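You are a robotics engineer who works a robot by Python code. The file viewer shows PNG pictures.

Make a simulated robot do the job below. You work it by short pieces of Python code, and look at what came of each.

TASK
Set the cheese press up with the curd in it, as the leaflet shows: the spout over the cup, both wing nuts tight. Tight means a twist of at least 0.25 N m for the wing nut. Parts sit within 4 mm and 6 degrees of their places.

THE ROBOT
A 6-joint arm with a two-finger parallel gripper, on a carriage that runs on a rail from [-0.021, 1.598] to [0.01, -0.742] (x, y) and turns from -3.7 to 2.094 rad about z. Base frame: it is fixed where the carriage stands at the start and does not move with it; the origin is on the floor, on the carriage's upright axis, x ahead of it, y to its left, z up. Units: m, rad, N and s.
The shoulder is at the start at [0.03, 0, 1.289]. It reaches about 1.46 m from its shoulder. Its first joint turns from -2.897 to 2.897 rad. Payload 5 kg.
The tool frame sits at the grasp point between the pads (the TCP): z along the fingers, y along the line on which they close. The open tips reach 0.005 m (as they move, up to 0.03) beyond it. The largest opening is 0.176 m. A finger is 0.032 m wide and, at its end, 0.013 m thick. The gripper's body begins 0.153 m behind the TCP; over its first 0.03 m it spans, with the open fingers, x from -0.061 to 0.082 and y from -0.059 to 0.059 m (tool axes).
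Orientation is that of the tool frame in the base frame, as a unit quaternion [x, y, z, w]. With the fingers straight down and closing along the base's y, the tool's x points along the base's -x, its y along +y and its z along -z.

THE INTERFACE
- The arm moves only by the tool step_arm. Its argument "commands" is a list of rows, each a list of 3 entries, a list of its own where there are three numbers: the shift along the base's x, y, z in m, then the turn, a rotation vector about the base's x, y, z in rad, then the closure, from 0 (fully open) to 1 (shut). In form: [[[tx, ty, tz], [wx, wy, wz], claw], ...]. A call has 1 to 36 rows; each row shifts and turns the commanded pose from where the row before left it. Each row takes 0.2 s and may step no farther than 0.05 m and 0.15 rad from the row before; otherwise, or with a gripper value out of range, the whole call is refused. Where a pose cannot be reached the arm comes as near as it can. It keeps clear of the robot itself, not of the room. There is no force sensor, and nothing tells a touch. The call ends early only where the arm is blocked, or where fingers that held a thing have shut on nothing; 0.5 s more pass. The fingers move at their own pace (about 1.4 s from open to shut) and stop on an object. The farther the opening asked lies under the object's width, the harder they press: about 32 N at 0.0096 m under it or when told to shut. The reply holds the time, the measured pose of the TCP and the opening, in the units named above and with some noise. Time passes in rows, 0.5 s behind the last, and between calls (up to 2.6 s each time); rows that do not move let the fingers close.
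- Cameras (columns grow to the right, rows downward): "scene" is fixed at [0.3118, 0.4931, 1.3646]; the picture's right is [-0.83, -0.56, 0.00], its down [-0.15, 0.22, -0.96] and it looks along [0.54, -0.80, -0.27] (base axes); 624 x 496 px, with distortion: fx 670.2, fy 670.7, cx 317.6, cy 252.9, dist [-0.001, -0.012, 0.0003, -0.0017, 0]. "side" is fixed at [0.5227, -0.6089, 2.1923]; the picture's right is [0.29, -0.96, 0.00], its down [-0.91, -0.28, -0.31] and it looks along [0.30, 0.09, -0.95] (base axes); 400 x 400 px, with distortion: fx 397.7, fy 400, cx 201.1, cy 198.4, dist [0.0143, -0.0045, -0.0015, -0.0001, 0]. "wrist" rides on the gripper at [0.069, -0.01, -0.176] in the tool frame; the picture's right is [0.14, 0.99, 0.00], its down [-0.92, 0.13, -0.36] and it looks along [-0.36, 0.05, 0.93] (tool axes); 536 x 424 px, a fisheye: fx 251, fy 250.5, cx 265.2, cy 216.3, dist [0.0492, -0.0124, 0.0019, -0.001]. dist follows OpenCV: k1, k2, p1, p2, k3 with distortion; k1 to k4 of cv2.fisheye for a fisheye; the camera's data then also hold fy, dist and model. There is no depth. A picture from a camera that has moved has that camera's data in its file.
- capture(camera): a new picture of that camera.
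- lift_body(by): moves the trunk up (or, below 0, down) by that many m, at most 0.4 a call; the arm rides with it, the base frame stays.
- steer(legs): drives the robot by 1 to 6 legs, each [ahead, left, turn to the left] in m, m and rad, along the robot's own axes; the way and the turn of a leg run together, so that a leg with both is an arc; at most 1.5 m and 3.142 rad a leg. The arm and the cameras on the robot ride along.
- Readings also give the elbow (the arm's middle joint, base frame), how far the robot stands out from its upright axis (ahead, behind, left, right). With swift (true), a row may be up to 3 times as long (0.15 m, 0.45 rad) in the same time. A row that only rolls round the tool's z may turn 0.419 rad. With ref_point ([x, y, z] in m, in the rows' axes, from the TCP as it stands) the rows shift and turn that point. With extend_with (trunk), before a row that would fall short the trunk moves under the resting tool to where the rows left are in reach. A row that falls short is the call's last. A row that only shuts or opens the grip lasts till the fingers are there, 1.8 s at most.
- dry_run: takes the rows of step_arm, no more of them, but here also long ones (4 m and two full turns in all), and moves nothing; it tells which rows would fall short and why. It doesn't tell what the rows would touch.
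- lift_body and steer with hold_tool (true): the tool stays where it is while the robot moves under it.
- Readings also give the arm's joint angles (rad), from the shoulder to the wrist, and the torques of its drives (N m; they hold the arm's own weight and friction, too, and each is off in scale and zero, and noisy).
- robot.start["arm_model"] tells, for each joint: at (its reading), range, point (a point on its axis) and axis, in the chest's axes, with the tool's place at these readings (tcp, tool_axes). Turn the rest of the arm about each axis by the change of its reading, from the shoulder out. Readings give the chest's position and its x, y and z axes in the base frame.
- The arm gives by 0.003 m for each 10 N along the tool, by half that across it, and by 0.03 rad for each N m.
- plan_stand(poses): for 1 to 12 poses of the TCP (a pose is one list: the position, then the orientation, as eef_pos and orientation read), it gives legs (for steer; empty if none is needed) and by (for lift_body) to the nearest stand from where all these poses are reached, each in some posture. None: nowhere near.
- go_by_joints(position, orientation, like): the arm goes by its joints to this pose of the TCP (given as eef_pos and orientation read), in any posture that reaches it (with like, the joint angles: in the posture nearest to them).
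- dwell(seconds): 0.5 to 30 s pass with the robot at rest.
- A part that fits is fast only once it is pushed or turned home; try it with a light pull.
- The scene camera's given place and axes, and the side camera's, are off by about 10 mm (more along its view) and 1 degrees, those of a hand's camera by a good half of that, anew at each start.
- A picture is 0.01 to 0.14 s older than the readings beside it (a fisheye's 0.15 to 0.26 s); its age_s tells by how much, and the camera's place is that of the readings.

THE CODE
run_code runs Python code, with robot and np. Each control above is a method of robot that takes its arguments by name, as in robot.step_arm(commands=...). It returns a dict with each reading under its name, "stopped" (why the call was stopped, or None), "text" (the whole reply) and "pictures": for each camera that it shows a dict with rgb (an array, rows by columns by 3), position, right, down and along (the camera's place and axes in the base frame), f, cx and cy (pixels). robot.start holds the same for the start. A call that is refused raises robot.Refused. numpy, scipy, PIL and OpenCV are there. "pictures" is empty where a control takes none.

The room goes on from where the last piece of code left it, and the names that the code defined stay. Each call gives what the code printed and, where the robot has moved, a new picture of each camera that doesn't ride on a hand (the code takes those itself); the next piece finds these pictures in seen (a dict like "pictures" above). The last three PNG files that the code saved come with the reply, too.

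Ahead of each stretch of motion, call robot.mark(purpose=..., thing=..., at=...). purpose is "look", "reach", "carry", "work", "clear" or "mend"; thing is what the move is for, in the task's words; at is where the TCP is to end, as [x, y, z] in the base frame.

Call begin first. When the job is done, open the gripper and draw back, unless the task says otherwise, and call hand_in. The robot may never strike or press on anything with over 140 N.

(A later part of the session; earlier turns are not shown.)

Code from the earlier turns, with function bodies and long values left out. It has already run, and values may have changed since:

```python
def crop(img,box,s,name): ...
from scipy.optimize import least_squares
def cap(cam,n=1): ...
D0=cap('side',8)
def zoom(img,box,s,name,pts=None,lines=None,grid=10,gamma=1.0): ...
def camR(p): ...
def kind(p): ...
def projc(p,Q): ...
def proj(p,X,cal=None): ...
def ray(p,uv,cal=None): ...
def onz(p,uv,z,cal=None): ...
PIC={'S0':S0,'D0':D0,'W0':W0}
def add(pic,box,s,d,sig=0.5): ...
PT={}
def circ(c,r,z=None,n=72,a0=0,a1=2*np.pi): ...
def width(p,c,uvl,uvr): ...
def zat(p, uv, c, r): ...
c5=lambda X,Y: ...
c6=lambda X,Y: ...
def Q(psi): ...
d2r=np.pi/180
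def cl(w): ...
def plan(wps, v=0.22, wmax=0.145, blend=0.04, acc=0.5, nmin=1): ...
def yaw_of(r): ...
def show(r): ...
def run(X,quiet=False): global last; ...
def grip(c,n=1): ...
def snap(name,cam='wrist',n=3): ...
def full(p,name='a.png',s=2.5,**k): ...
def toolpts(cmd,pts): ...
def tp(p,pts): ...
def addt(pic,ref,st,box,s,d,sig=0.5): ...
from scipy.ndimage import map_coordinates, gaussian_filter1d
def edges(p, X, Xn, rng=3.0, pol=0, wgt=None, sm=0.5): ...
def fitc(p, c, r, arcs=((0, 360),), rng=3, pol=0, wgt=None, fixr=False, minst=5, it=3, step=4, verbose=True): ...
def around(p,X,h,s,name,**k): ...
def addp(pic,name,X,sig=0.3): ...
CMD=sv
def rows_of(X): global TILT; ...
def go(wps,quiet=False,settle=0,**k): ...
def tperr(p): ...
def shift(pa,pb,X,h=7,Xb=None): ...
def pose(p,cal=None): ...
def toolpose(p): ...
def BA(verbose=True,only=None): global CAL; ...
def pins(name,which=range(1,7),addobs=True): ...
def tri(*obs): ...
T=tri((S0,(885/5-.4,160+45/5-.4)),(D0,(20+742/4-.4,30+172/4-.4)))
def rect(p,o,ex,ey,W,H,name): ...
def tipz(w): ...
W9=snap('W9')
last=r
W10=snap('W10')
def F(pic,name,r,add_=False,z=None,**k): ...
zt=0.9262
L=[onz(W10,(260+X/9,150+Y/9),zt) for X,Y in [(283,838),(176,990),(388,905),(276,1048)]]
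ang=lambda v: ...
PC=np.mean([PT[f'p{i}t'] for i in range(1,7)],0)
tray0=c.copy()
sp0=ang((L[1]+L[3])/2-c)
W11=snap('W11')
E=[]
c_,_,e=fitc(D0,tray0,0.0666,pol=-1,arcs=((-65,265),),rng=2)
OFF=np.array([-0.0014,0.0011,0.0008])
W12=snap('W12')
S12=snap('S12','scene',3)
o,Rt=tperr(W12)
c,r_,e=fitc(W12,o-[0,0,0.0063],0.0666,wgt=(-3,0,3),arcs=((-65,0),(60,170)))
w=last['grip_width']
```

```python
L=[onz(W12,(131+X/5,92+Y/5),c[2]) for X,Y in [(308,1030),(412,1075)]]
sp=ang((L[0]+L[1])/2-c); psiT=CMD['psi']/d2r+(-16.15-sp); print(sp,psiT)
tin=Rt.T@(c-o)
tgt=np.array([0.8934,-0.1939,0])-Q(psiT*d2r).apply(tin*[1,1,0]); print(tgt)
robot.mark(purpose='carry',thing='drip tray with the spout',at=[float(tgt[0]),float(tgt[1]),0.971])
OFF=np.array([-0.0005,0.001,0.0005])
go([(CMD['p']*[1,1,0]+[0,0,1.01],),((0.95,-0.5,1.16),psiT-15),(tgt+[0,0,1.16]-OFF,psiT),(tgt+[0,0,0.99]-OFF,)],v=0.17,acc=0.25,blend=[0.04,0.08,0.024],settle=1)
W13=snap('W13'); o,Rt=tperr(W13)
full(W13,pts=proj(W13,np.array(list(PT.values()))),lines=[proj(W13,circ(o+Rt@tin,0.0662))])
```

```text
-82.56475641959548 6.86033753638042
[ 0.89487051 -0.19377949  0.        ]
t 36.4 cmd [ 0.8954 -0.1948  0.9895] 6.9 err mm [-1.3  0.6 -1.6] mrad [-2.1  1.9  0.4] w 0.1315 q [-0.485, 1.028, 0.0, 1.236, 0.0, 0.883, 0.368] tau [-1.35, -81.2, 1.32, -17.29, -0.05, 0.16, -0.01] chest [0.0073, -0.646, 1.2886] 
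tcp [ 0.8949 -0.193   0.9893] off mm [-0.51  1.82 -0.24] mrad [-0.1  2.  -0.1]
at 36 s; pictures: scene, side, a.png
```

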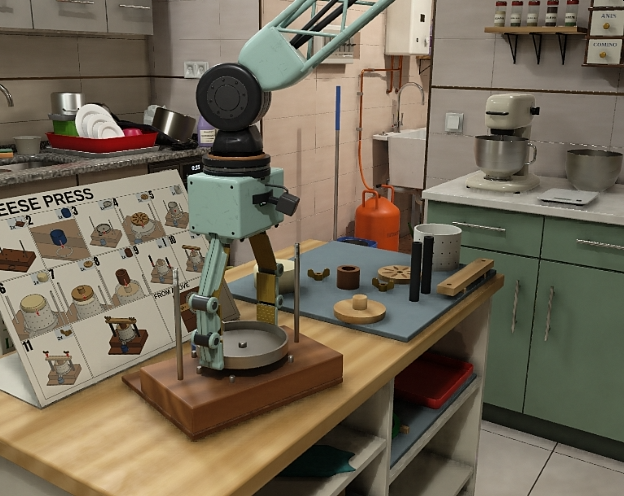

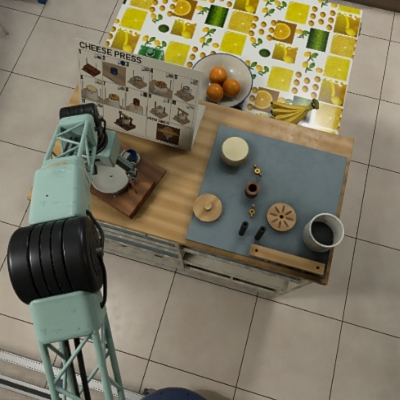

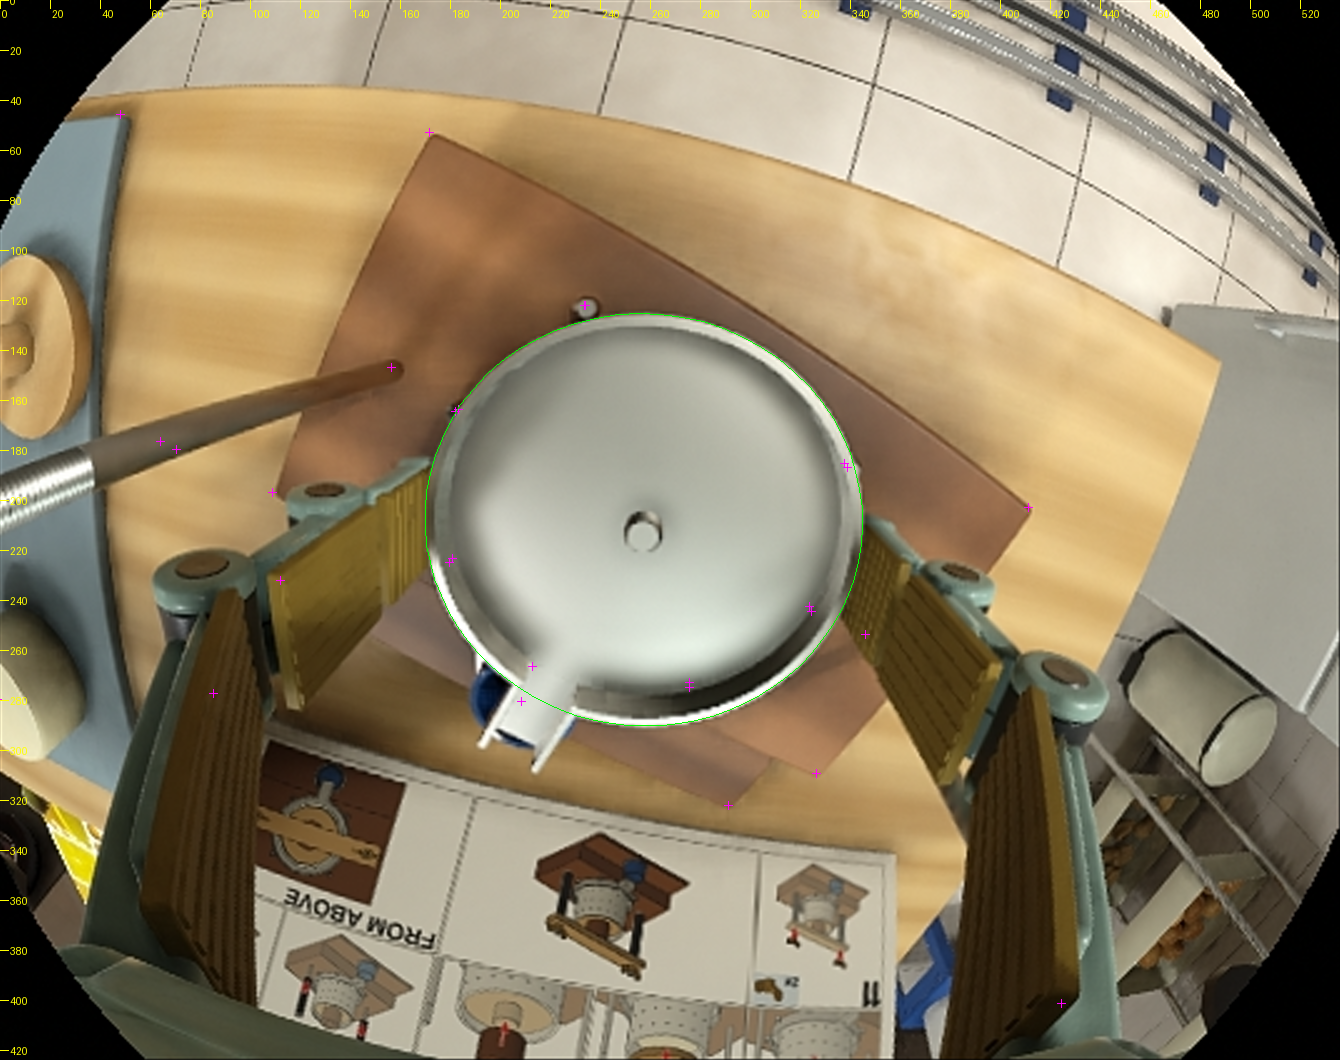

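```python
BC=np.mean([PT[f'p{i}t'] for i in range(1,7)],0); BC[2]=0; yawB=-16.12*d2r
nB=np.array([np.cos(yawB),np.sin(yawB),0]); uB=np.array([-np.sin(yawB),np.cos(yawB),0]); ZB=np.mean([PT[k][2] for k in ('bA0','bA1','bB0','bB1')]); EZ=np.array([0,0,1.])
def B(n,u,z): return BC+np.multiply.outer(n,nB)+np.multiply.outer(u,uB)+np.multiply.outer(z,EZ)
def nu(X): return np.array([(X-BC)@nB,(X-BC)@uB,X[2]])
print(BC,ZB,{k:nu(PT[k]).round(4) for k in ('bA0','bA1','bB0','bB1','lA','lB','rodA_t','rodB_t','ring')})
def samp(p,uv): return np.stack([map_coordinates(p['rgb'][...,c].astype(float),[uv[:,1],uv[:,0]],order=1,mode='constant') for c in range(3)],-1)+1
EDG={'back':-0.0722,'front':0.0722,'A':0.127,'B':-0.127}
def edge3d(k,t,off=0):
    v=EDG[k]+off; z=np.full(len(t),ZB-0.0005)
    return B(np.full(len(t),v),t*0.122,z) if k in('back','front') else B(t*0.067,np.full(len(t),v),z)
def blockedges(p,rng=3):
    out=[]
    for k in ('back','A','B'):
        t=np.linspace(-1,1,50 if k=='back' else 28); X=edge3d(k,t); sg=np.sign(EDG[k])
        oc=nu(pose(p)[0])
        if (oc[0 if k=='back' else 1]-EDG[k])*sg>-0.005: continue
        u=proj(p,X); uo=proj(p,edge3d(k,t,sg*0.001))-u; Xn=edge3d(k,t+1e-3); tt=proj(p,Xn)-u
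        if (np.c_[-tt[:,1],tt[:,0]]*uo).sum()<0: Xn=edge3d(k,t-1e-3)
        e,n,st=edges(p,X,Xn,rng,wgt=(0.3,1,0.3)); ci=samp(p,e-3*n); co=samp(p,e+3*n)
        m=(st>12)&(ci[:,0]/ci[:,1]>1.2)&(ci[:,1]/ci[:,2]<1.9)&(co[:,0]/co[:,1]<ci[:,0]/ci[:,1])&(co[:,1]>70)
        out.append((k,t[m],e[m],n[m]))
    return out
def rodsil(p,c,r,zs,side):
    o=pose(p)[0]; d=np.array(c[:2])-o[:2]; D=np.linalg.norm(d); a=np.arctan2(d[1],d[0])+side*(np.pi/2+np.arcsin(min(r/D,1)))
    return np.c_[np.full(len(zs),c[0]+r*np.cos(a)),np.full(len(zs),c[1]+r*np.sin(a)),zs]
def rodedges(p,c,r,z0,z1,rng=2.5,n=25,minst=8):
    out=[]; zs=np.linspace(z0,z1,n)
    for s in (-1,1):
        e,nn,st=edges(p,rodsil(p,c,r,zs,s),rodsil(p,c,r,zs+1e-4,s),rng); m=st>minst; out.append((s,zs[m],e[m],nn[m]))
    return out
for name in ('W3','W7','W8','W9'):
    p=PIC[name]; s=name
    for k,t,e,n in blockedges(p):
        if len(t)>5: x=least_squares(lambda x:((proj(p,edge3d(k,t,x[0]+x[1]*t))-e)*n).sum(1),[0,0],loss='cauchy',f_scale=.3,x_scale=1e-3).x; s+=f' {k} {len(t)} {(x*1000).round(2)}'
    print(s)
```

```text
[ 0.89341664 -0.1940427   0.        ] 0.9472136213272062 {'bA0': array([-0.0772,  0.1266,  0.9471]), 'bA1': array([0.0669, 0.1274, 0.9472]), 'bB0': array([-0.0768, -0.127 ,  0.9473]), 'bB1': array([ 0.0673, -0.1275,  0.9472]), 'lA': array([0.1313, 0.1279, 0.9091]), 'lB': array([ 0.1317, -0.128 ,  0.9092]), 'rodA_t': array([-0.0001,  0.1006,  1.105 ]), 'rodB_t': array([-0.0002, -0.1001,  1.1054]), 'ring': array([ 0.1021, -0.0003,  0.9131])}
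W3 A 27 [ 0.38 -0.08] B 16 [-1.28 -0.01]
W7 A 26 [-0.1  0.1] B 25 [-0.53 -0.15]
W8 A 26 [0.1  0.06] B 22 [-0.51 -0.15]
W9 A 25 [0.74 0.18] B 20 [-0.99  0.4 ]
at 36 s; pictures: none, as the robot has not moved
```

```python
EDG={'back':-0.078,'A':0.128,'B':-0.128}; RHO=0.002
def edge3d(k,t,off=0,p=None):
    sg=np.sign(EDG[k]); cv=EDG[k]+off-sg*RHO; cz=ZB-RHO; oc=nu(pose(p)[0]); dv=cv-oc[0 if k=='back' else 1]; dz=cz-oc[2]; h=np.hypot(dv,dz)
    v=cv+sg*RHO*(-dz/h); z=np.full(len(t),cz+RHO*abs(dv)/h)
    return B(np.full(len(t),v),t*0.122,z) if k=='back' else B(t*0.067-0.005,np.full(len(t),v),z)
def blockedges(p,rng=3):
    out=[]
    for k in ('back','A','B'):
        t=np.linspace(-1,1,50 if k=='back' else 28); X=edge3d(k,t,0,p); sg=np.sign(EDG[k]); oc=nu(pose(p)[0])
        if (oc[0 if k=='back' else 1]-EDG[k])*sg>-0.003: continue
        u=proj(p,X); uo=proj(p,edge3d(k,t,sg*0.001,p))-u; Xn=edge3d(k,t+1e-3,0,p); tt=proj(p,Xn)-u
        if (np.c_[-tt[:,1],tt[:,0]]*uo).sum()<0: Xn=edge3d(k,t-1e-3,0,p)
        e,n,st=edges(p,X,Xn,rng,wgt=(0.3,1,0.3)); ci=samp(p,e-3*n); co=samp(p,e+3*n)
        m=(st>12)&(ci[:,0]/ci[:,1]>1.2)&(ci[:,1]/ci[:,2]<1.9)&(co[:,0]/co[:,1]<ci[:,0]/ci[:,1])&(co[:,1]>70)
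        if m.sum()>3: out.append((k,t[m],e[m],n[m]))
    return out
for name in ('W3','W7','W8','W9','W13'):
    p=PIC[name]; s=name
    for k,t,e,n in blockedges(p):
        if len(t)>5: x=least_squares(lambda x:((proj(p,edge3d(k,t,x[0]+x[1]*t,p))-e)*n).sum(1),[0,0],loss='cauchy',f_scale=.3,x_scale=1e-3).x; s+=f' {k} {len(t)} {(x*1000).round(2)}'
    for rn in ('rodA_t','rodB_t'):
        ed=rodedges(p,PT[rn],0.0036,0.955,1.075); d=PT[rn]-pose(p)[0]; d=np.array([-d[1],d[0],0])/np.hypot(*d[:2])
        f=lambda x:np.concatenate([((proj(p,rodsil(p,PT[rn]+d*x[0],0.0036+x[1],zs,sd))-e)*n).sum(1) for sd,zs,e,n in ed]+[x*1e-2])
        x=least_squares(f,np.zeros(2),loss='cauchy',f_scale=.3,x_scale=1e-3).x; s+=f' {rn} {len(f(x))} {(x*1000).round(2)} {np.median(abs(f(x))):.2f}'
    print(s)
```

```text
W3 back 50 [-0.05 -0.06] A 27 [ 0.07 -0.05] B 17 [-0.38 -0.09] rodA_t 47 [-0.04  0.3 ] 0.15 rodB_t 52 [0.07 0.36] 0.10
W7 back 12 [0.1  0.36] A 26 [-0.49  0.08] B 24 [-0.13 -0.2 ] rodA_t 48 [0.22 0.33] 0.09 rodB_t 41 [0.   0.34] 0.13
W8 back 9 [0.04 0.16] A 26 [-0.27  0.06] B 21 [-0.12 -0.19] rodA_t 42 [0.18 0.34] 0.14 rodB_t 33 [0.2  0.36] 0.07
W9 back 50 [-0.22 -0.08] A 24 [0.02 0.2 ] B 20 [-0.65  0.19] rodA_t 50 [0.31 0.13] 0.19 rodB_t 52 [0.28 0.26] 0.09
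W13 back 50 [ 0.18 -0.11] A 16 [2.23 0.21] B 25 [ 0.48 -0.2 ] rodA_t 42 [0.27 0.49] 0.27 rodB_t 47 [0.84 0.31] 0.19
at 36 s; pictures: none, as the robot has not moved
```

```python
EDG={'back':-0.078,'A':0.1279,'B':-0.1283}; RR=0.00393
def localize(name,rods=(('rodA_t',0.955,1.075),('rodB_t',0.955,1.075)),pts=(),img=None,useblock=('back','A','B')):
    p=PIC[name]; p['d']=np.zeros(6); ds=np.r_[[.0008]*3,[.001]*3]
    for it in range(3):
        be=[b for b in blockedges(p,3 if it==0 else 1.5) if b[0] in useblock]; re=[(rn,rodedges(p,PT[rn],RR,z0,z1,3 if it==0 else 1.5)) for rn,z0,z1 in rods]
        def f(d):
            p['d']=d; r=[d/ds]
            for k,t,e,n in be: r.append(((proj(p,edge3d(k,t,0,p))-e)*n).sum(1)/0.6)
            for rn,ed in re:
                for sd,zs,e,n in ed: r.append(((proj(p,rodsil(p,PT[rn],RR,zs,sd))-e)*n).sum(1)/0.8)
            r=np.concatenate(r); r[6:]=np.sign(r[6:])*np.sqrt(np.log1p((r[6:]/0.7)**2))*0.7
            return np.concatenate([r]+[(proj(p,X)-uv)/sg for X,uv,sg in pts])
        s=least_squares(f,p['d'],x_scale=1e-3); p['d']=s.x
    sd=np.sqrt(np.diag(np.linalg.inv(s.jac.T@s.jac)))
    print('loc',name,(s.x*1000).round(2),'sd',(sd*1000).round(2),'n',len(s.fun),'med',np.median(abs(s.fun[6:])).round(2))
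    if img: full(p,img,pts=np.concatenate([b[2] for b in be]+[x[2] for _,ed in re for x in ed]))
    return tperr(p)
c4,_,_=fitc(W13,PT['p4t'],0.0029,rng=2.5,wgt=(0,-0.3,-1),step=15)
o,Rt=localize('W13',rods=(('rodB_t',0.955,1.075),),pts=[(PT['p4t'],proj(W13,c4),0.3)],img='a.png')
c,r_,e=fitc(W13,o+Rt@tin,0.0662,pol=-1,arcs=((0,60),(120,250)),rng=2); print(Rt.T@(c-o),(c-BC)*1000)
S13=snap('S13','scene',4)
around(S13,c,(65,45),11,'b.png',lines=[proj(S13,circ(c,0.0662)),proj(S13,circ(c,0.0662,c[2]-0.017))])
```

```text
circle [ 0.8319 -0.2273  0.0029] z 0.9566 n 23 / 24 med px 0.09
loc W13 [-0.35 -0.86 -1.   -0.98  1.02 -0.22] sd [0.16 0.22 0.2  0.84 0.79 0.65] n 146 med 0.16
tcp [ 0.8943 -0.194   0.9882] off mm [-1.04  0.77 -1.32] mrad [-1.1  3.  -0.3]
circle [ 0.8928 -0.1941  0.0662] z 0.9819 n 48 / 48 med px 0.11
[0.00152754 0.00011639 0.00630013] [ -0.63705342  -0.04156366 981.88033387]
b.png box (176, 292) s 11
at 36 s; pictures: a.png, b.png
```

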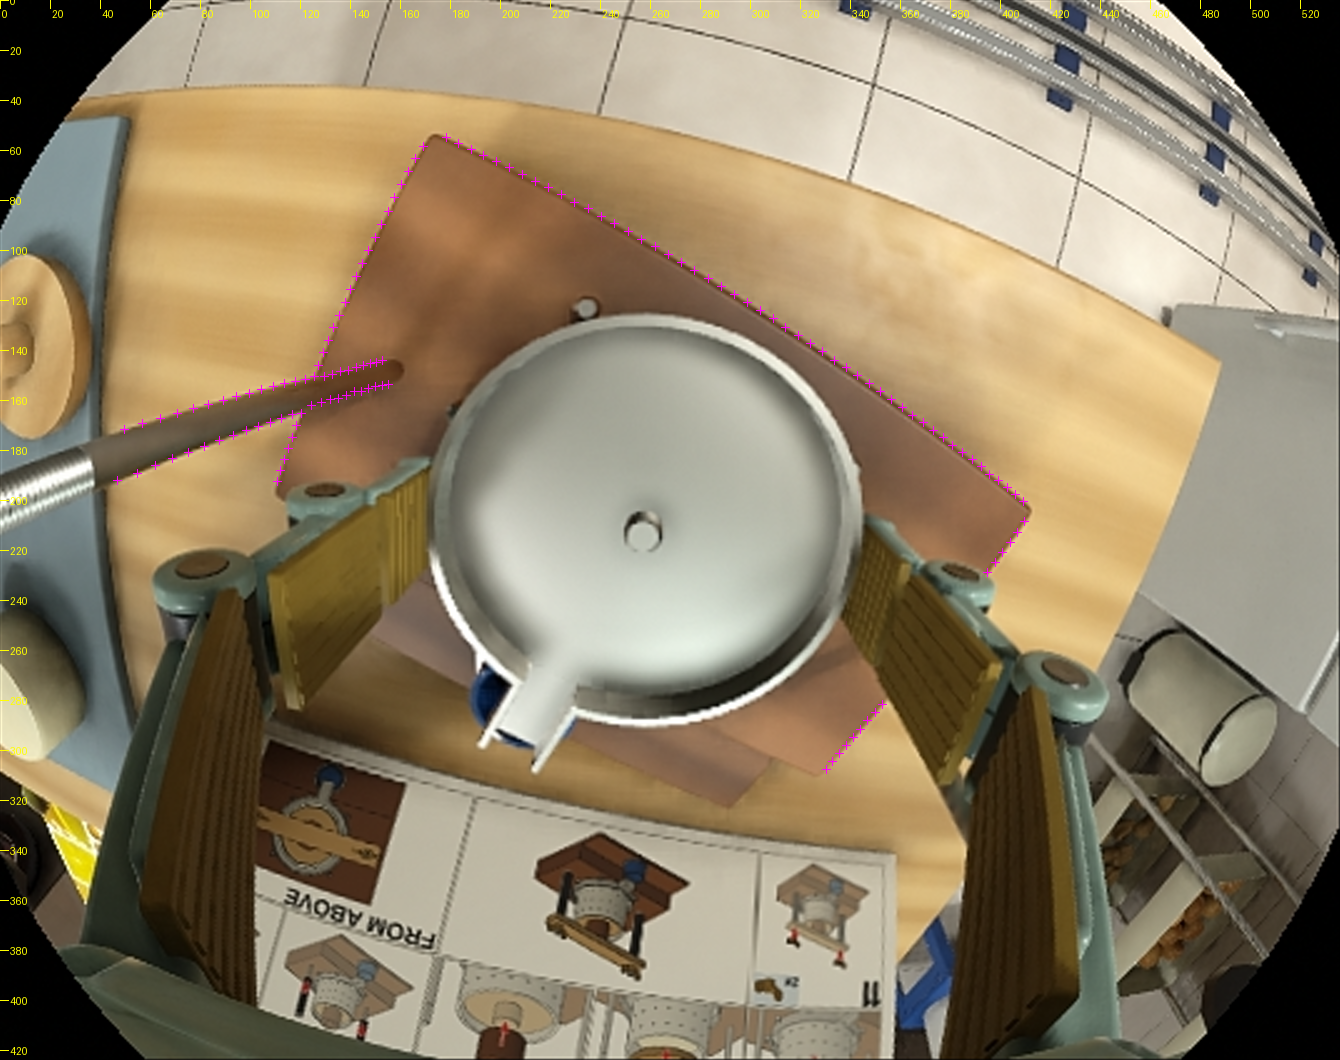

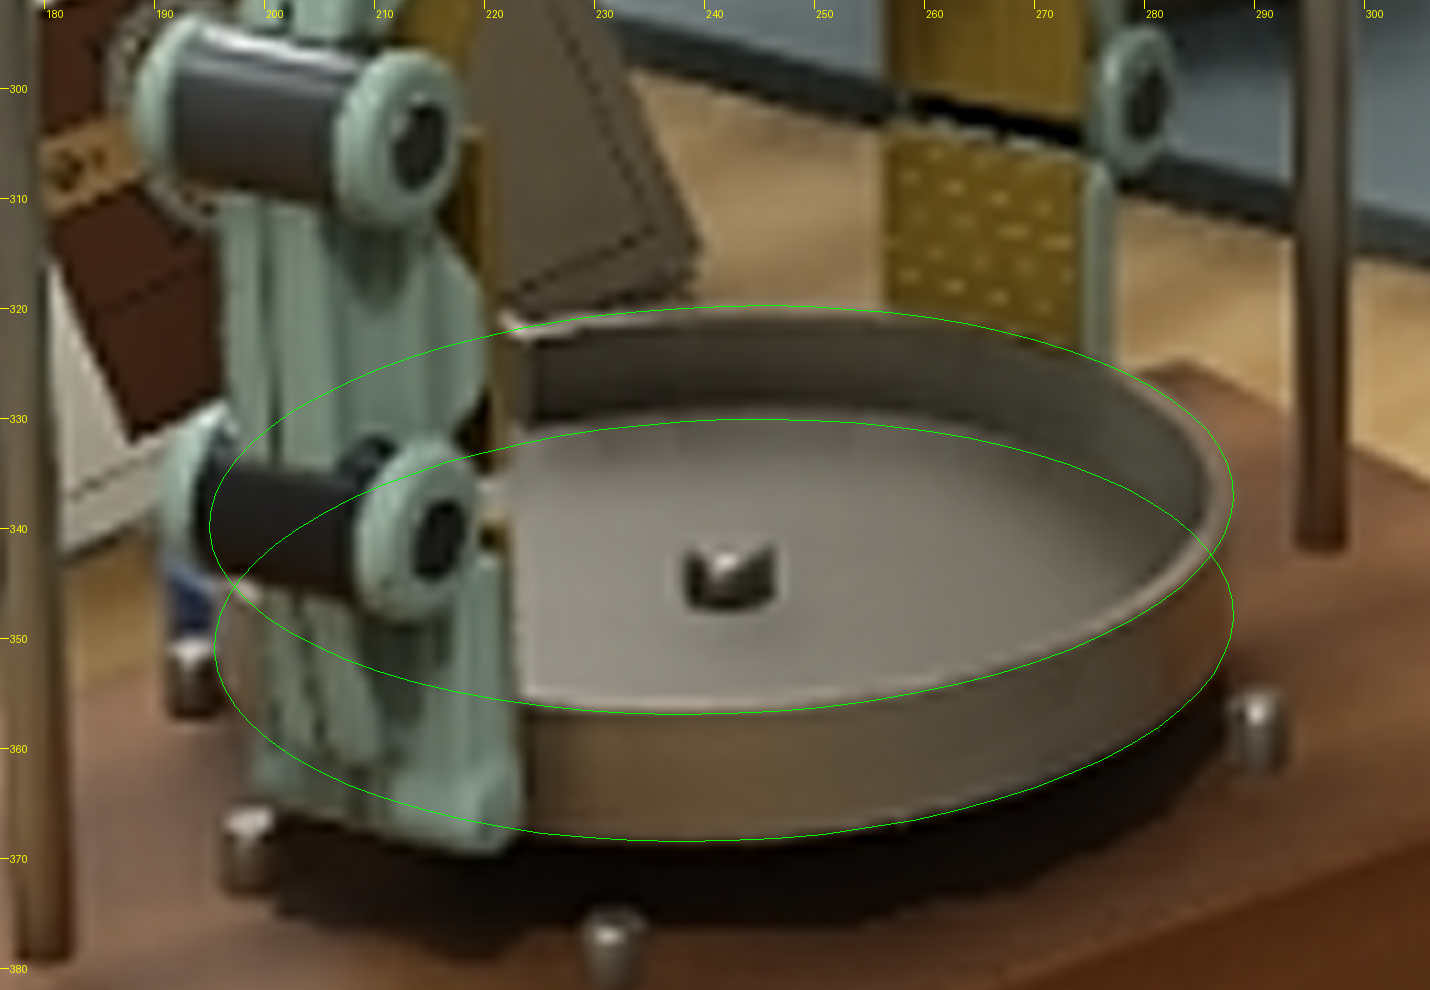

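```python
p=CMD['p'].copy()
go([(p+[0.0006,0,-0.006],),(p+[0.0006,0,-0.018],)],v=0.03,acc=0.1,blend=0.002)
W14=snap('W14'); S14=snap('S14','scene',3)
o,Rt=localize('W14',rods=(('rodB_t',0.955,1.07),))
c,r_,e=fitc(W14,o+Rt@tin,0.0662,pol=-1,arcs=((0,60),(120,250)),rng=2); print(Rt.T@(c-o),(c-BC)*1000)
around(S14,c,(65,45),11,'b.png',lines=[proj(S14,circ(BC,0.0662,ZB+0.017)),proj(S14,circ(BC,0.0662,ZB))])
A=PT['leafR']; Bq=np.array([1.0836,0.0085,0.898]); 
_=rect(W9,T+(Bq-A)*0.45+(A-T)*0.05,(A-Bq)*0.45,(A-T)*0.38,1300,800,'a.png')
```

```text
t 37.6 cmd [ 0.896  -0.1948  0.9715] 6.9 err mm [-1.3  2.1  1. ] mrad [-0.1  2.   0.4] w 0.1315 q [-0.485, 1.044, 0.0, 1.237, 0.0, 0.864, 0.367] tau [-0.64, -78.17, 1.47, -16.37, 0.32, 0.1, -0.1] chest [0.0071, -0.6462, 1.2886] 
loc W14 [ 0.15  0.18  0.19 -0.52  0.91 -0.27] sd [0.14 0.22 0.17 0.84 0.78 0.64] n 145 med 0.16
tcp [ 0.8946 -0.1943  0.9726] off mm [-1.41  0.49  1.12] mrad [-1.9  3.4 -0. ]
circle [ 0.8931 -0.1944  0.0662] z 0.9663 n 48 / 48 med px 0.1
[0.00148015 0.00010731 0.00629995] [ -0.36295258  -0.32414209 966.3284493 ]
b.png box (177, 302) s 11
at 38 s; pictures: scene, side, b.png, a.png
```

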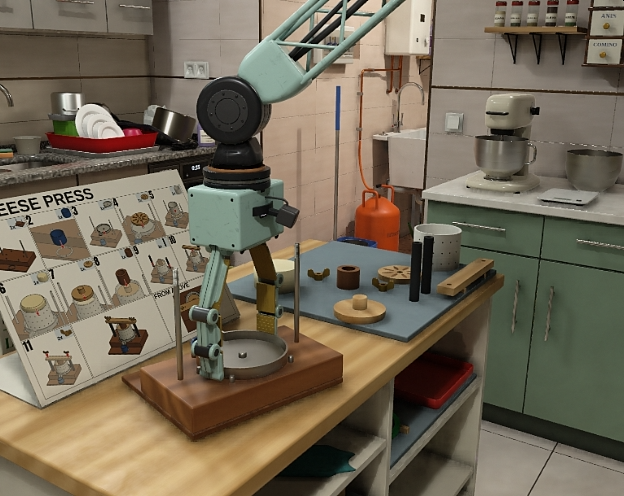

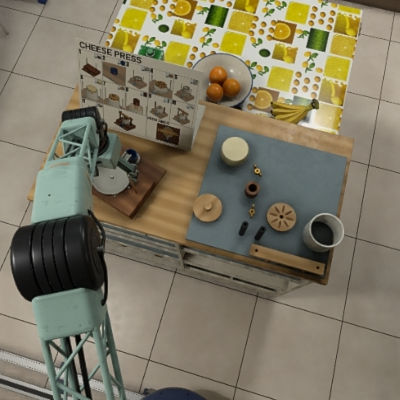

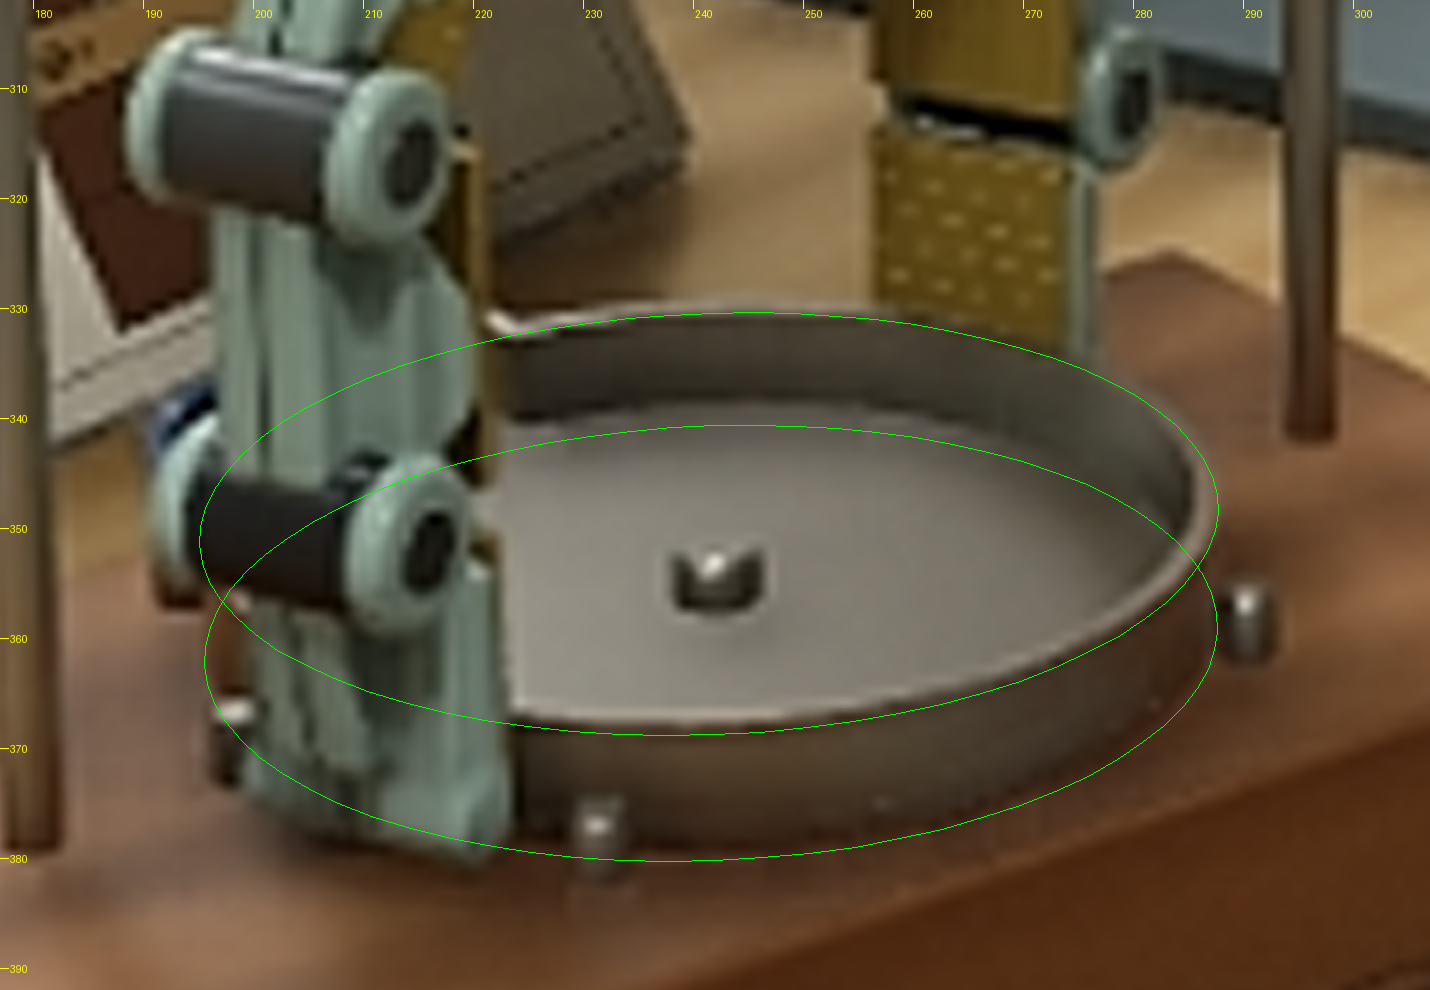

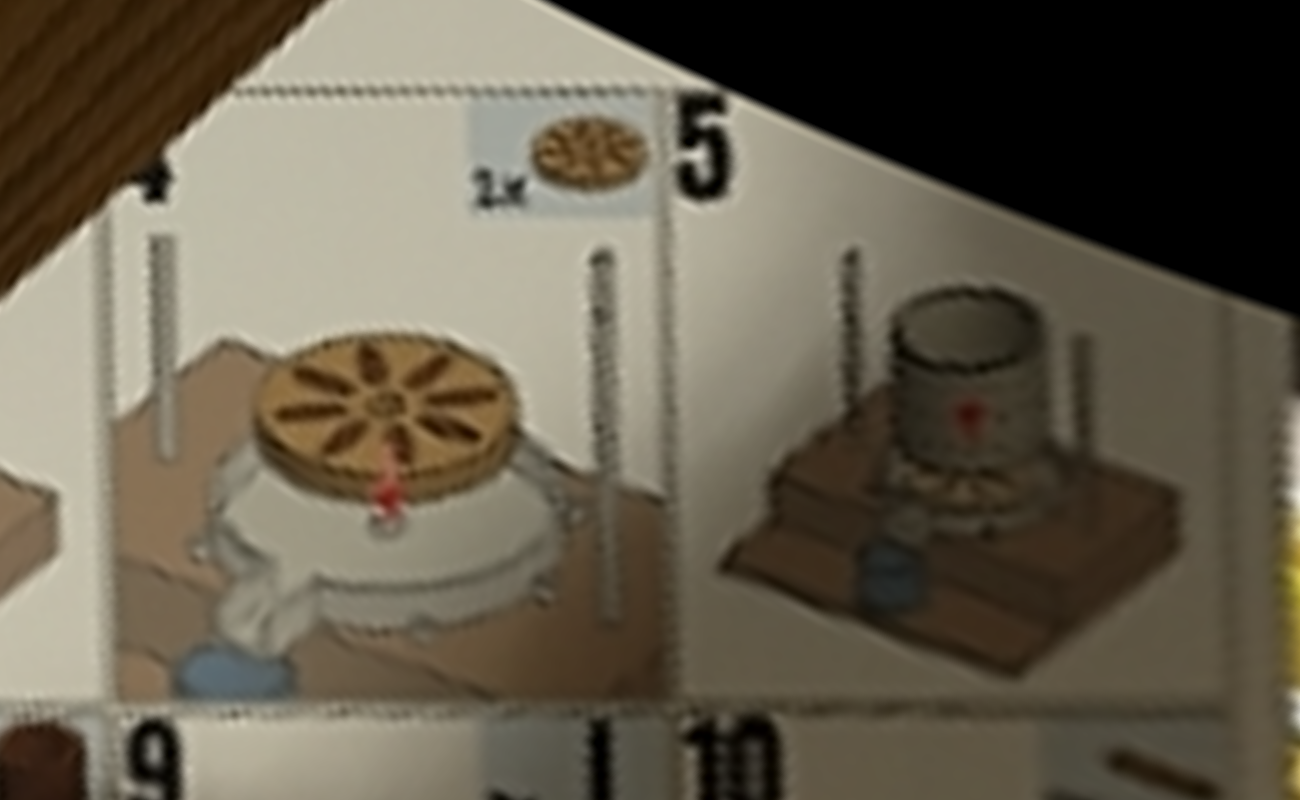

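```python
robot.mark(purpose='clear',thing='drip tray with the spout',at=[0.895,-0.194,1.15])
grip(cl(0.143))
W15=snap('W15'); o,Rt=localize('W15',rods=(('rodB_t',0.955,1.07),))
robot.mark(purpose='reach',thing='grooved draining disc',at=[0.9337,-0.7756,0.943])
OFF=np.array([-0.001,0.0011,0.0003]); d0=PT['disc']*[1,1,0]
go([(CMD['p']*[1,1,0]+[0,0,1.165],),((0.915,-0.42,1.165),-20,cl(0.13)),(d0+[0,0,1.09]-OFF,-62,cl(0.114)),(d0+[0,0,0.965]-OFF,)],v=0.23,acc=0.4,blend=[0.025,0.08,0.04],settle=1)
W16=snap('W16'); S16=snap('S16','scene',4); D16=snap('D16','side',4); o,Rt=tperr(W16)
c,r_,e=fitc(W16,PT['disc'],0.0487,wgt=(-1,0,1)); print(c-o); c2,r2,e2=fitc(W16,PT['disc'],0.0064,pol=1,step=10)
full(W16,pts=np.r_[e,proj(W16,np.array(list(PT.values())))])
around(S16,BC+[0,0,0.966],(65,45),11,'b.png',lines=[proj(S16,circ(BC,0.0662,ZB+0.017)),proj(S16,circ(BC,0.0662,ZB))])
around(D16,BC+[0.03,0,0.966],(45,45),11,'c.png',lines=[proj(D16,circ(BC,0.0662,ZB+0.017)),proj(D16,B(np.array([0,0.13]),np.zeros(2),np.full(2,0.96)))])
```

```text
t 38.4 cmd [ 0.896  -0.1948  0.9715] 6.9 err mm [-1.2  1.8 -1.2] mrad [1.8 4.1 0.4] w 0.1429 q [-0.485, 1.045, 0.0, 1.236, 0.002, 0.864, 0.365] tau [-1.55, -80.04, 1.54, -15.91, 0.01, -0.1, -0.01] chest [0.0073, -0.646, 1.2886] 
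loc W15 [ 0.35  0.62 -0.58  0.48 -0.13  0.01] sd [0.14 0.22 0.17 0.84 0.77 0.63] n 141 med 0.15
tcp [ 0.8945 -0.1941  0.9697] off mm [-1.46  0.64 -1.81] mrad [-1.2  3.2 -0.2]
t 43.4 cmd [ 0.9347 -0.7767  0.9647] -62.0 err mm [-1.   1.3 -0.5] mrad [0.  0.  4.4] w 0.1138 q [0.145, 0.967, 0.0, 1.452, 0.0, 0.723, 0.935] tau [-1.87, -75.63, 1.6, -14.36, 0.05, 0.1, 0.0] chest [0.0072, -0.6461, 1.2886] 
tcp [ 0.9338 -0.7757  0.9636] off mm [-0.93  1.02 -1.07] mrad [ 1.7 -0.7  4.1]
circle [ 0.9332 -0.7739  0.0481] z 0.922 n 90 / 90 med px 0.11
[-0.0005512   0.00178203 -0.04161801]
circle [ 0.9333 -0.7739  0.0065] z 0.922 n 36 / 36 med px 0.11
b.png box (176, 302) s 11
c.png box (68, 121) s 11
at 43 s; pictures: scene, side, a.png, b.png, c.png
```

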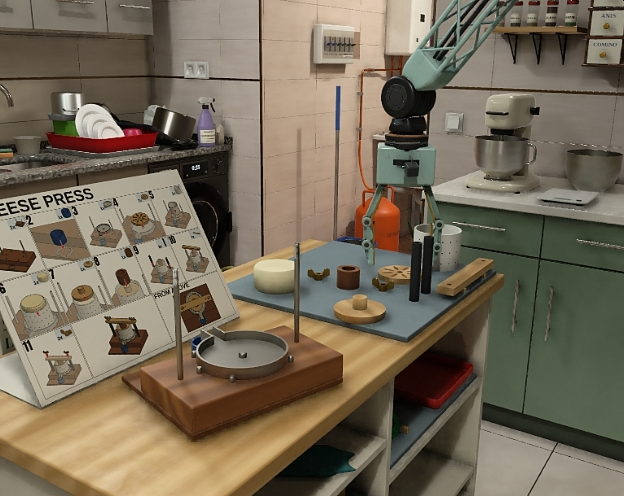

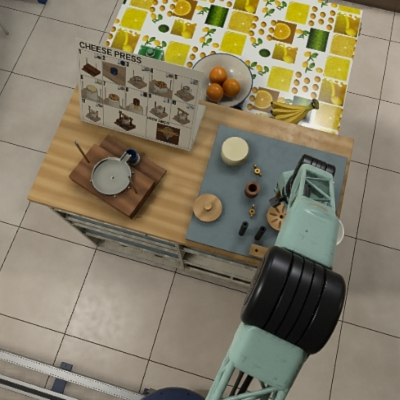

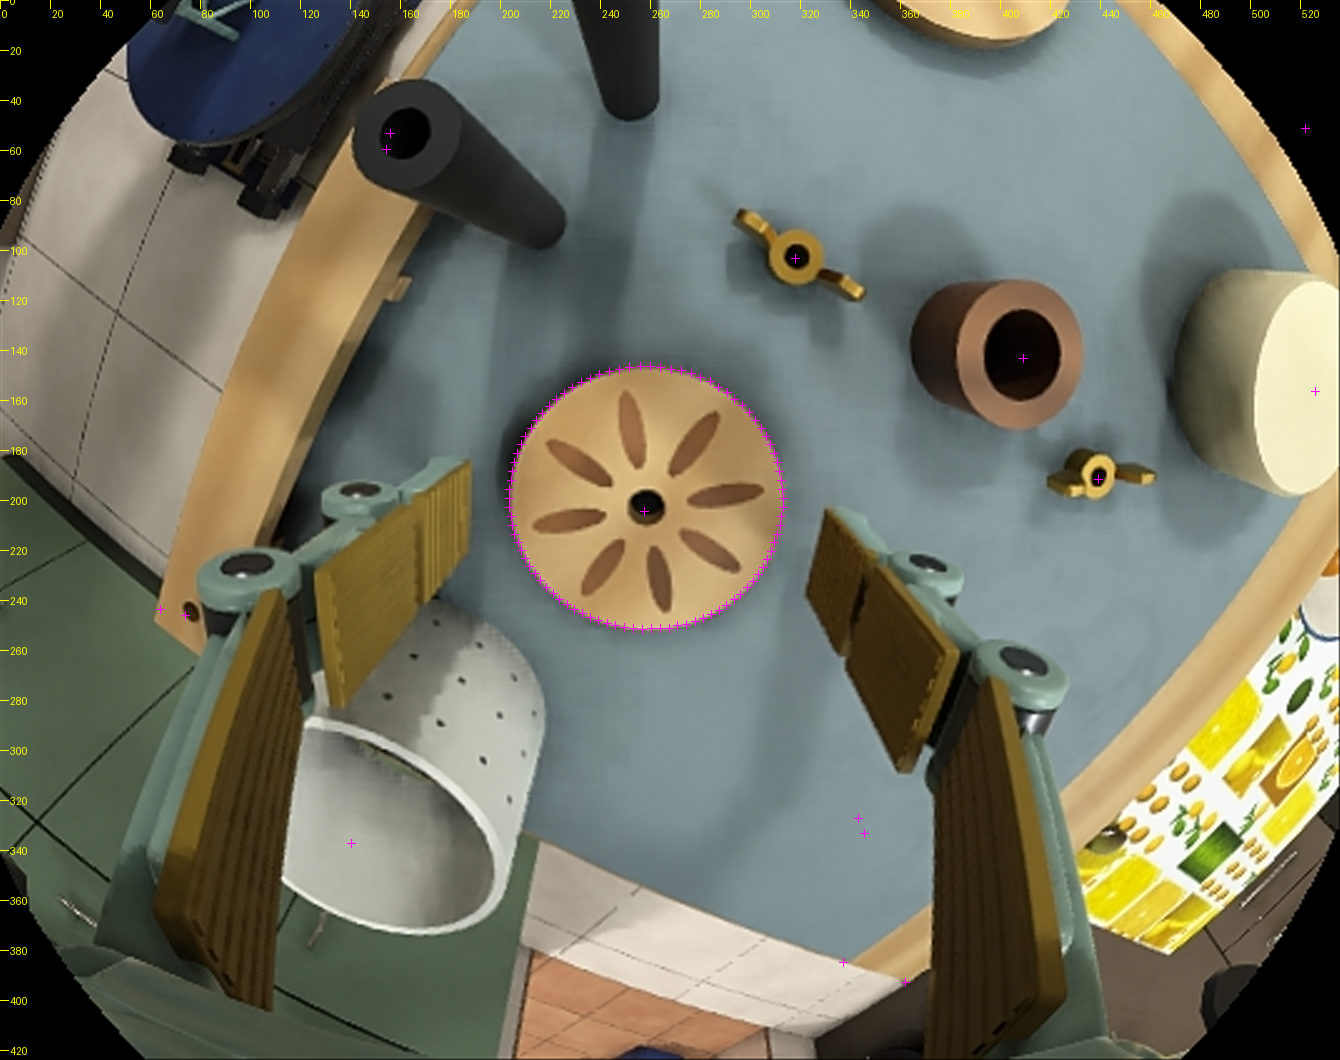

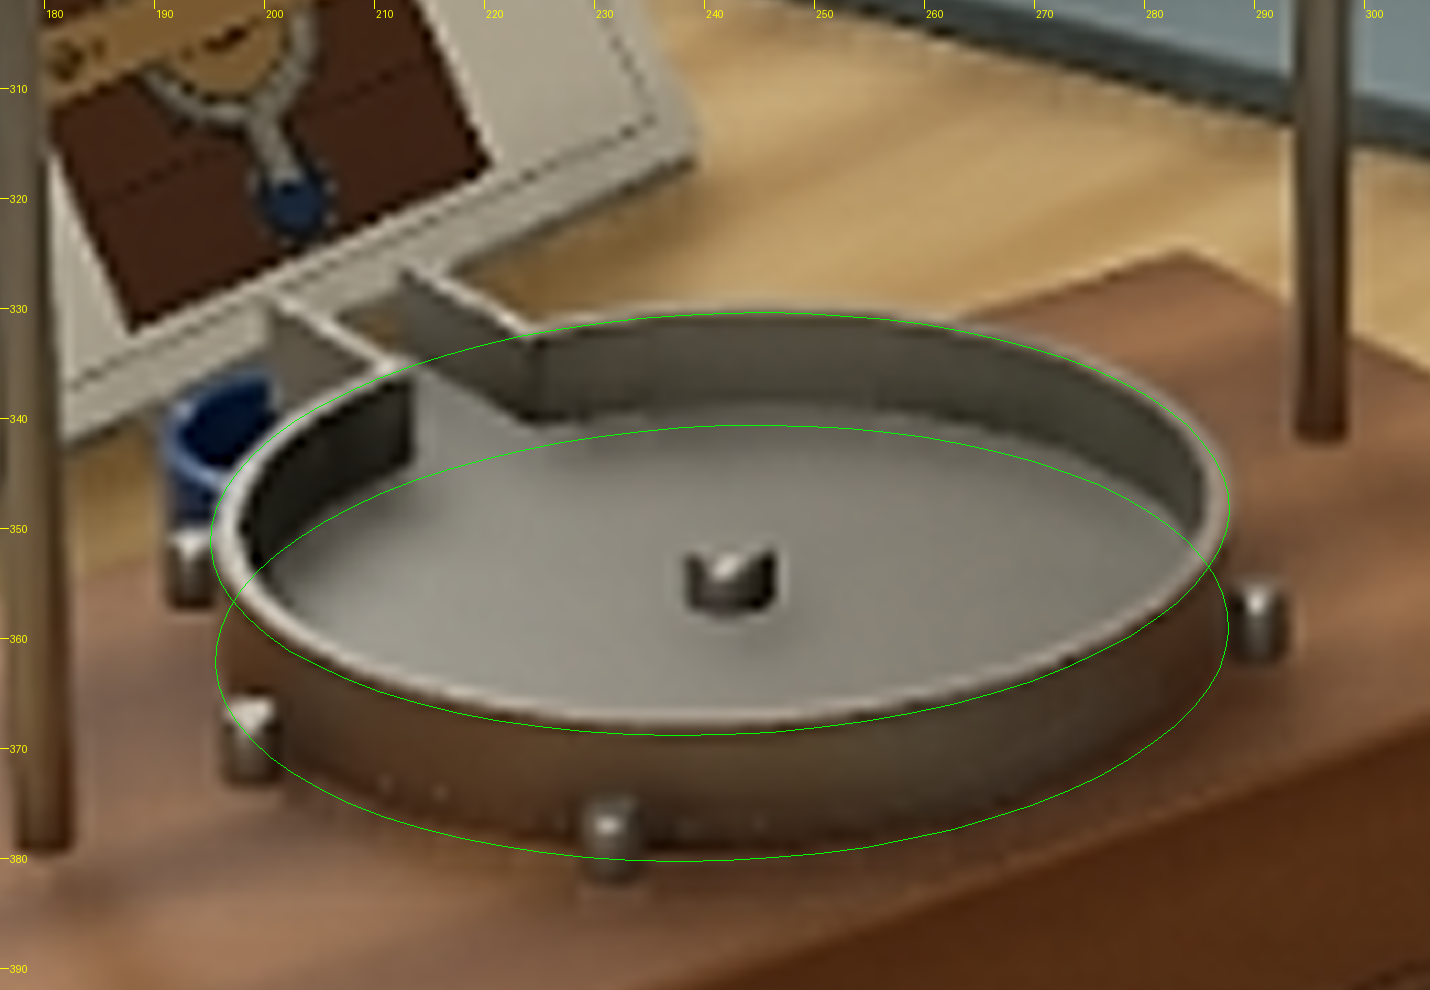

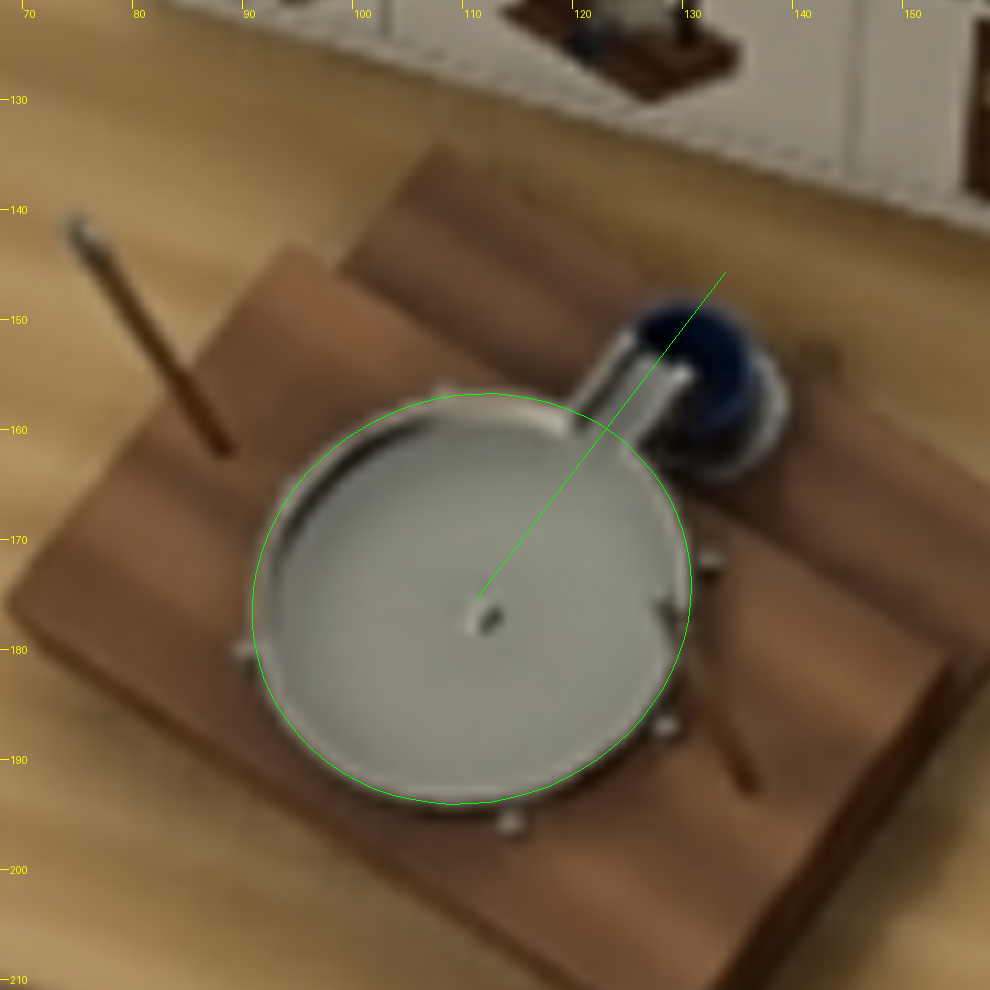

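```python
E=[]
F('W16','disc',0.0483,True,wgt=(-1,0,1)); F('W16','nut1',0.004,True,pol=1,step=15); F('W16','nut2',0.004,True,pol=1,step=15); F('W16','spacer',0.0146,True,pol=1); F('W16','h2',0.0047,True,pol=1,step=15)
F('W16','mould',0.0546,True,pol=-1,arcs=((-110,100),))
c0=onz(W16,(405/2.5,134/2.5),PT['sl2'][2]); c,r_,e=fitc(W16,c0,0.0047,pol=1,step=10,minst=2); addp('W16','sl2',c); E.append(e); c,r_,e=fitc(W16,c0,0.0095,step=10,minst=2); E.append(e)
BA(only=['disc','nut1','nut2','spacer','h2','h1','mould','sl1','sl2','curd','rodA_t','rodB_t'])
o,Rt=tperr(W16); c,r_,e=fitc(W16,PT['disc'],0.0487,wgt=(-1,0,1)); print(c-o)
F('W10','disc',0.0487,wgt=(-1,0,1))
g=[ang(onz(W16,(X/2.5,Y/2.5),c[2])-c) for X,Y in [(627,392),(717,413),(762,491),(739,571),(667,612),(583,595),(534,525),(548,441)]]; print(np.array(g)%45)
zoom(W16['rgb'],(130,10,470,220),4,'a.png',pts=np.concatenate(E))
w=0.1138
around(S16,c+[0,0,0.02],(45,30),15,'b.png',pts=proj(S16,tp(W16,[[sx*.016,sy*w/2,tipz(w)] for sx in(-1,1) for sy in(-1,1)])),lines=[proj(S16,circ(c,0.0485)),proj(S16,circ(c,0.0485,c[2]-0.012))])
around(S16,BC+[0,0,0.966],(30,22),22,'c.png',lines=[proj(S16,circ(BC,r,z)) for r,z in [(0.0632,0.9655),(0.0632,0.9515),(0.0055,0.9515),(0.0055,0.9575)]])
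```

```text
W16 disc circle [ 0.9332 -0.7739  0.0481] z 0.922 n 90 / 90 med px 0.11
W16 nut1 circle [ 1.0676 -0.6571  0.0041] z 0.9233 n 24 / 24 med px 0.07
W16 nut2 circle [ 0.9221 -0.6761  0.0041] z 0.923 n 24 / 24 med px 0.08
W16 spacer circle [ 0.993  -0.6563  0.0144] z 0.9492 n 90 / 90 med px 0.1
W16 h2 circle [ 0.8014 -0.918   0.0046] z 0.9364 n 24 / 24 med px 0.09
W16 mould circle [ 0.9094 -0.9094  0.0539] z 0.9933 n 51 / 53 med px 0.09
circle [ 0.8461 -0.7158  0.0045] z 1.0282 n 36 / 36 med px 0.08
circle [ 0.8462 -0.7158  0.0097] z 1.0282 n 34 / 36 med px 0.11
{'scene': array([ 0.0009, -0.005 ,  0.0036, -0.0139,  0.0052, -0.0142]), 'side': array([ 0.0034,  0.0019, -0.0139, -0.0031,  0.0066,  0.0041]), 'wrist': array([ 0.0065, -0.0023,  0.0102,  0.0067,  0.0017,  0.0006])} [0.0002 0.0003 0.0007 0.0011 0.001  0.0009]
tool ['open', 'w75', 'w38', 'w156'] [0.0159 0.1763 0.0042 0.0742 0.0294 0.0385 0.03   0.156  0.0122] [-0.5  0.3 -0.3 -0.2 -1.   0.3 -0.8 -0.3  0.6 -0.3 -0.4 -0.8  1.1 -0.2 -0.1 -0.3  0.1 -0.4 -1.3 -0.8 -0.3  0.3 -0.1 -0.   0.2 -0.1 -1.5  0.2 -2.1 -0.6  0.4 -2.2  0.   1.7]
W0 [ 0.1  0.2 -0.1  0.2  0.1  0.1] 
W1 [ 0.3  0.4 -0.5 -0.6 -0.6  0.8] [ 0.9  0.9 -0.6]
W2 [ 0.7 -0.7 -0.1 -0.3  0.8 -0.9] [ 0.7  0.1 -0.5]
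W3 [ 0.2  2.6 -0.4 -5.6  0.7 -0.5] [ -38.1 -101.6   46.9]
W4 [-1.7 -0.4  1.   0.5 -0.3  0.6] [-1.6 -1.2 -0.1]
W7 [ 0.4 -0.5  1.2  0.2 -0.1  0. ] [-1.3 -1.1  0.8]
W9 [-0.3  0.4  0.6  0.6 -0.3 -0.5] [-0.6 -0.2 -0.4]
W8 [ 0.   0.3 -1.6 -0.  -0.1 -0.1] [-1.1 -0.9 -0.5]
W10 [ 0.1  1.  -0.9  0.7 -0.2 -0.2] [-0.1  1.6 -1.3]
W11 [ 0.1 -0.1 -1.3 -0.2 -0.   0.5] [-1.4  1.4  1. ]
W16 [-0.2 -0.9  1.7 -0.4  0.1 -0.2] [-1.1  0.1  0.6]
disc [ 0.9336 -0.7754  0.9215] [0.4 0.5 1. ] []
nut1 [ 1.069  -0.6575  0.923 ] [0.5 0.5 0.9] []
nut2 [ 0.9221 -0.6767  0.9227] [0.4 0.5 0.9] [('W3', (0.4, 0.6))]
spacer [ 0.9939 -0.6566  0.9489] [0.4 0.5 0.9] []
h2 [ 0.7997 -0.922   0.9354] [0.6 0.7 1.1] []
h1 [ 0.7967 -0.7219  0.9355] [0.8 1.  1.1] []
mould [ 0.9092 -0.911   0.9944] [0.5 0.7 1. ] [('W1', (-0.5, 1.0))]
sl1 [ 0.8446 -0.6619  1.0276] [1.1 1.3 1. ] []
sl2 [ 0.8447 -0.7168  1.0274] [0.5 0.5 0.9] []
curd [ 1.1106 -0.5636  0.9572] [0.6 0.6 1.1] []
rodA_t [ 0.9212 -0.0973  1.1049] [0.5 0.6 0.9] [('D0', (-0.6, -0.1))]
rodB_t [ 0.8655 -0.2901  1.1052] [0.4 0.4 0.8] []
tcp [ 0.9336 -0.7766  0.9653] off mm [-1.11  0.08  0.61] mrad [ 1.3 -0.6  3.9]
circle [ 0.9334 -0.7754  0.0486] z 0.9215 n 90 / 90 med px 0.1
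[-0.00017676  0.00117018 -0.04381993]
W10 disc circle [ 0.9335 -0.7755  0.0486] z 0.9215 n 90 / 90 med px 0.08
[44.62358336  0.34343926 44.61854319  0.23225667  1.44856503  1.35956635  0.36360999  0.42572471]
b.png box (355, 232) s 15
c.png box (211, 325) s 22
at 43 s; pictures: a.png, b.png, c.png
```

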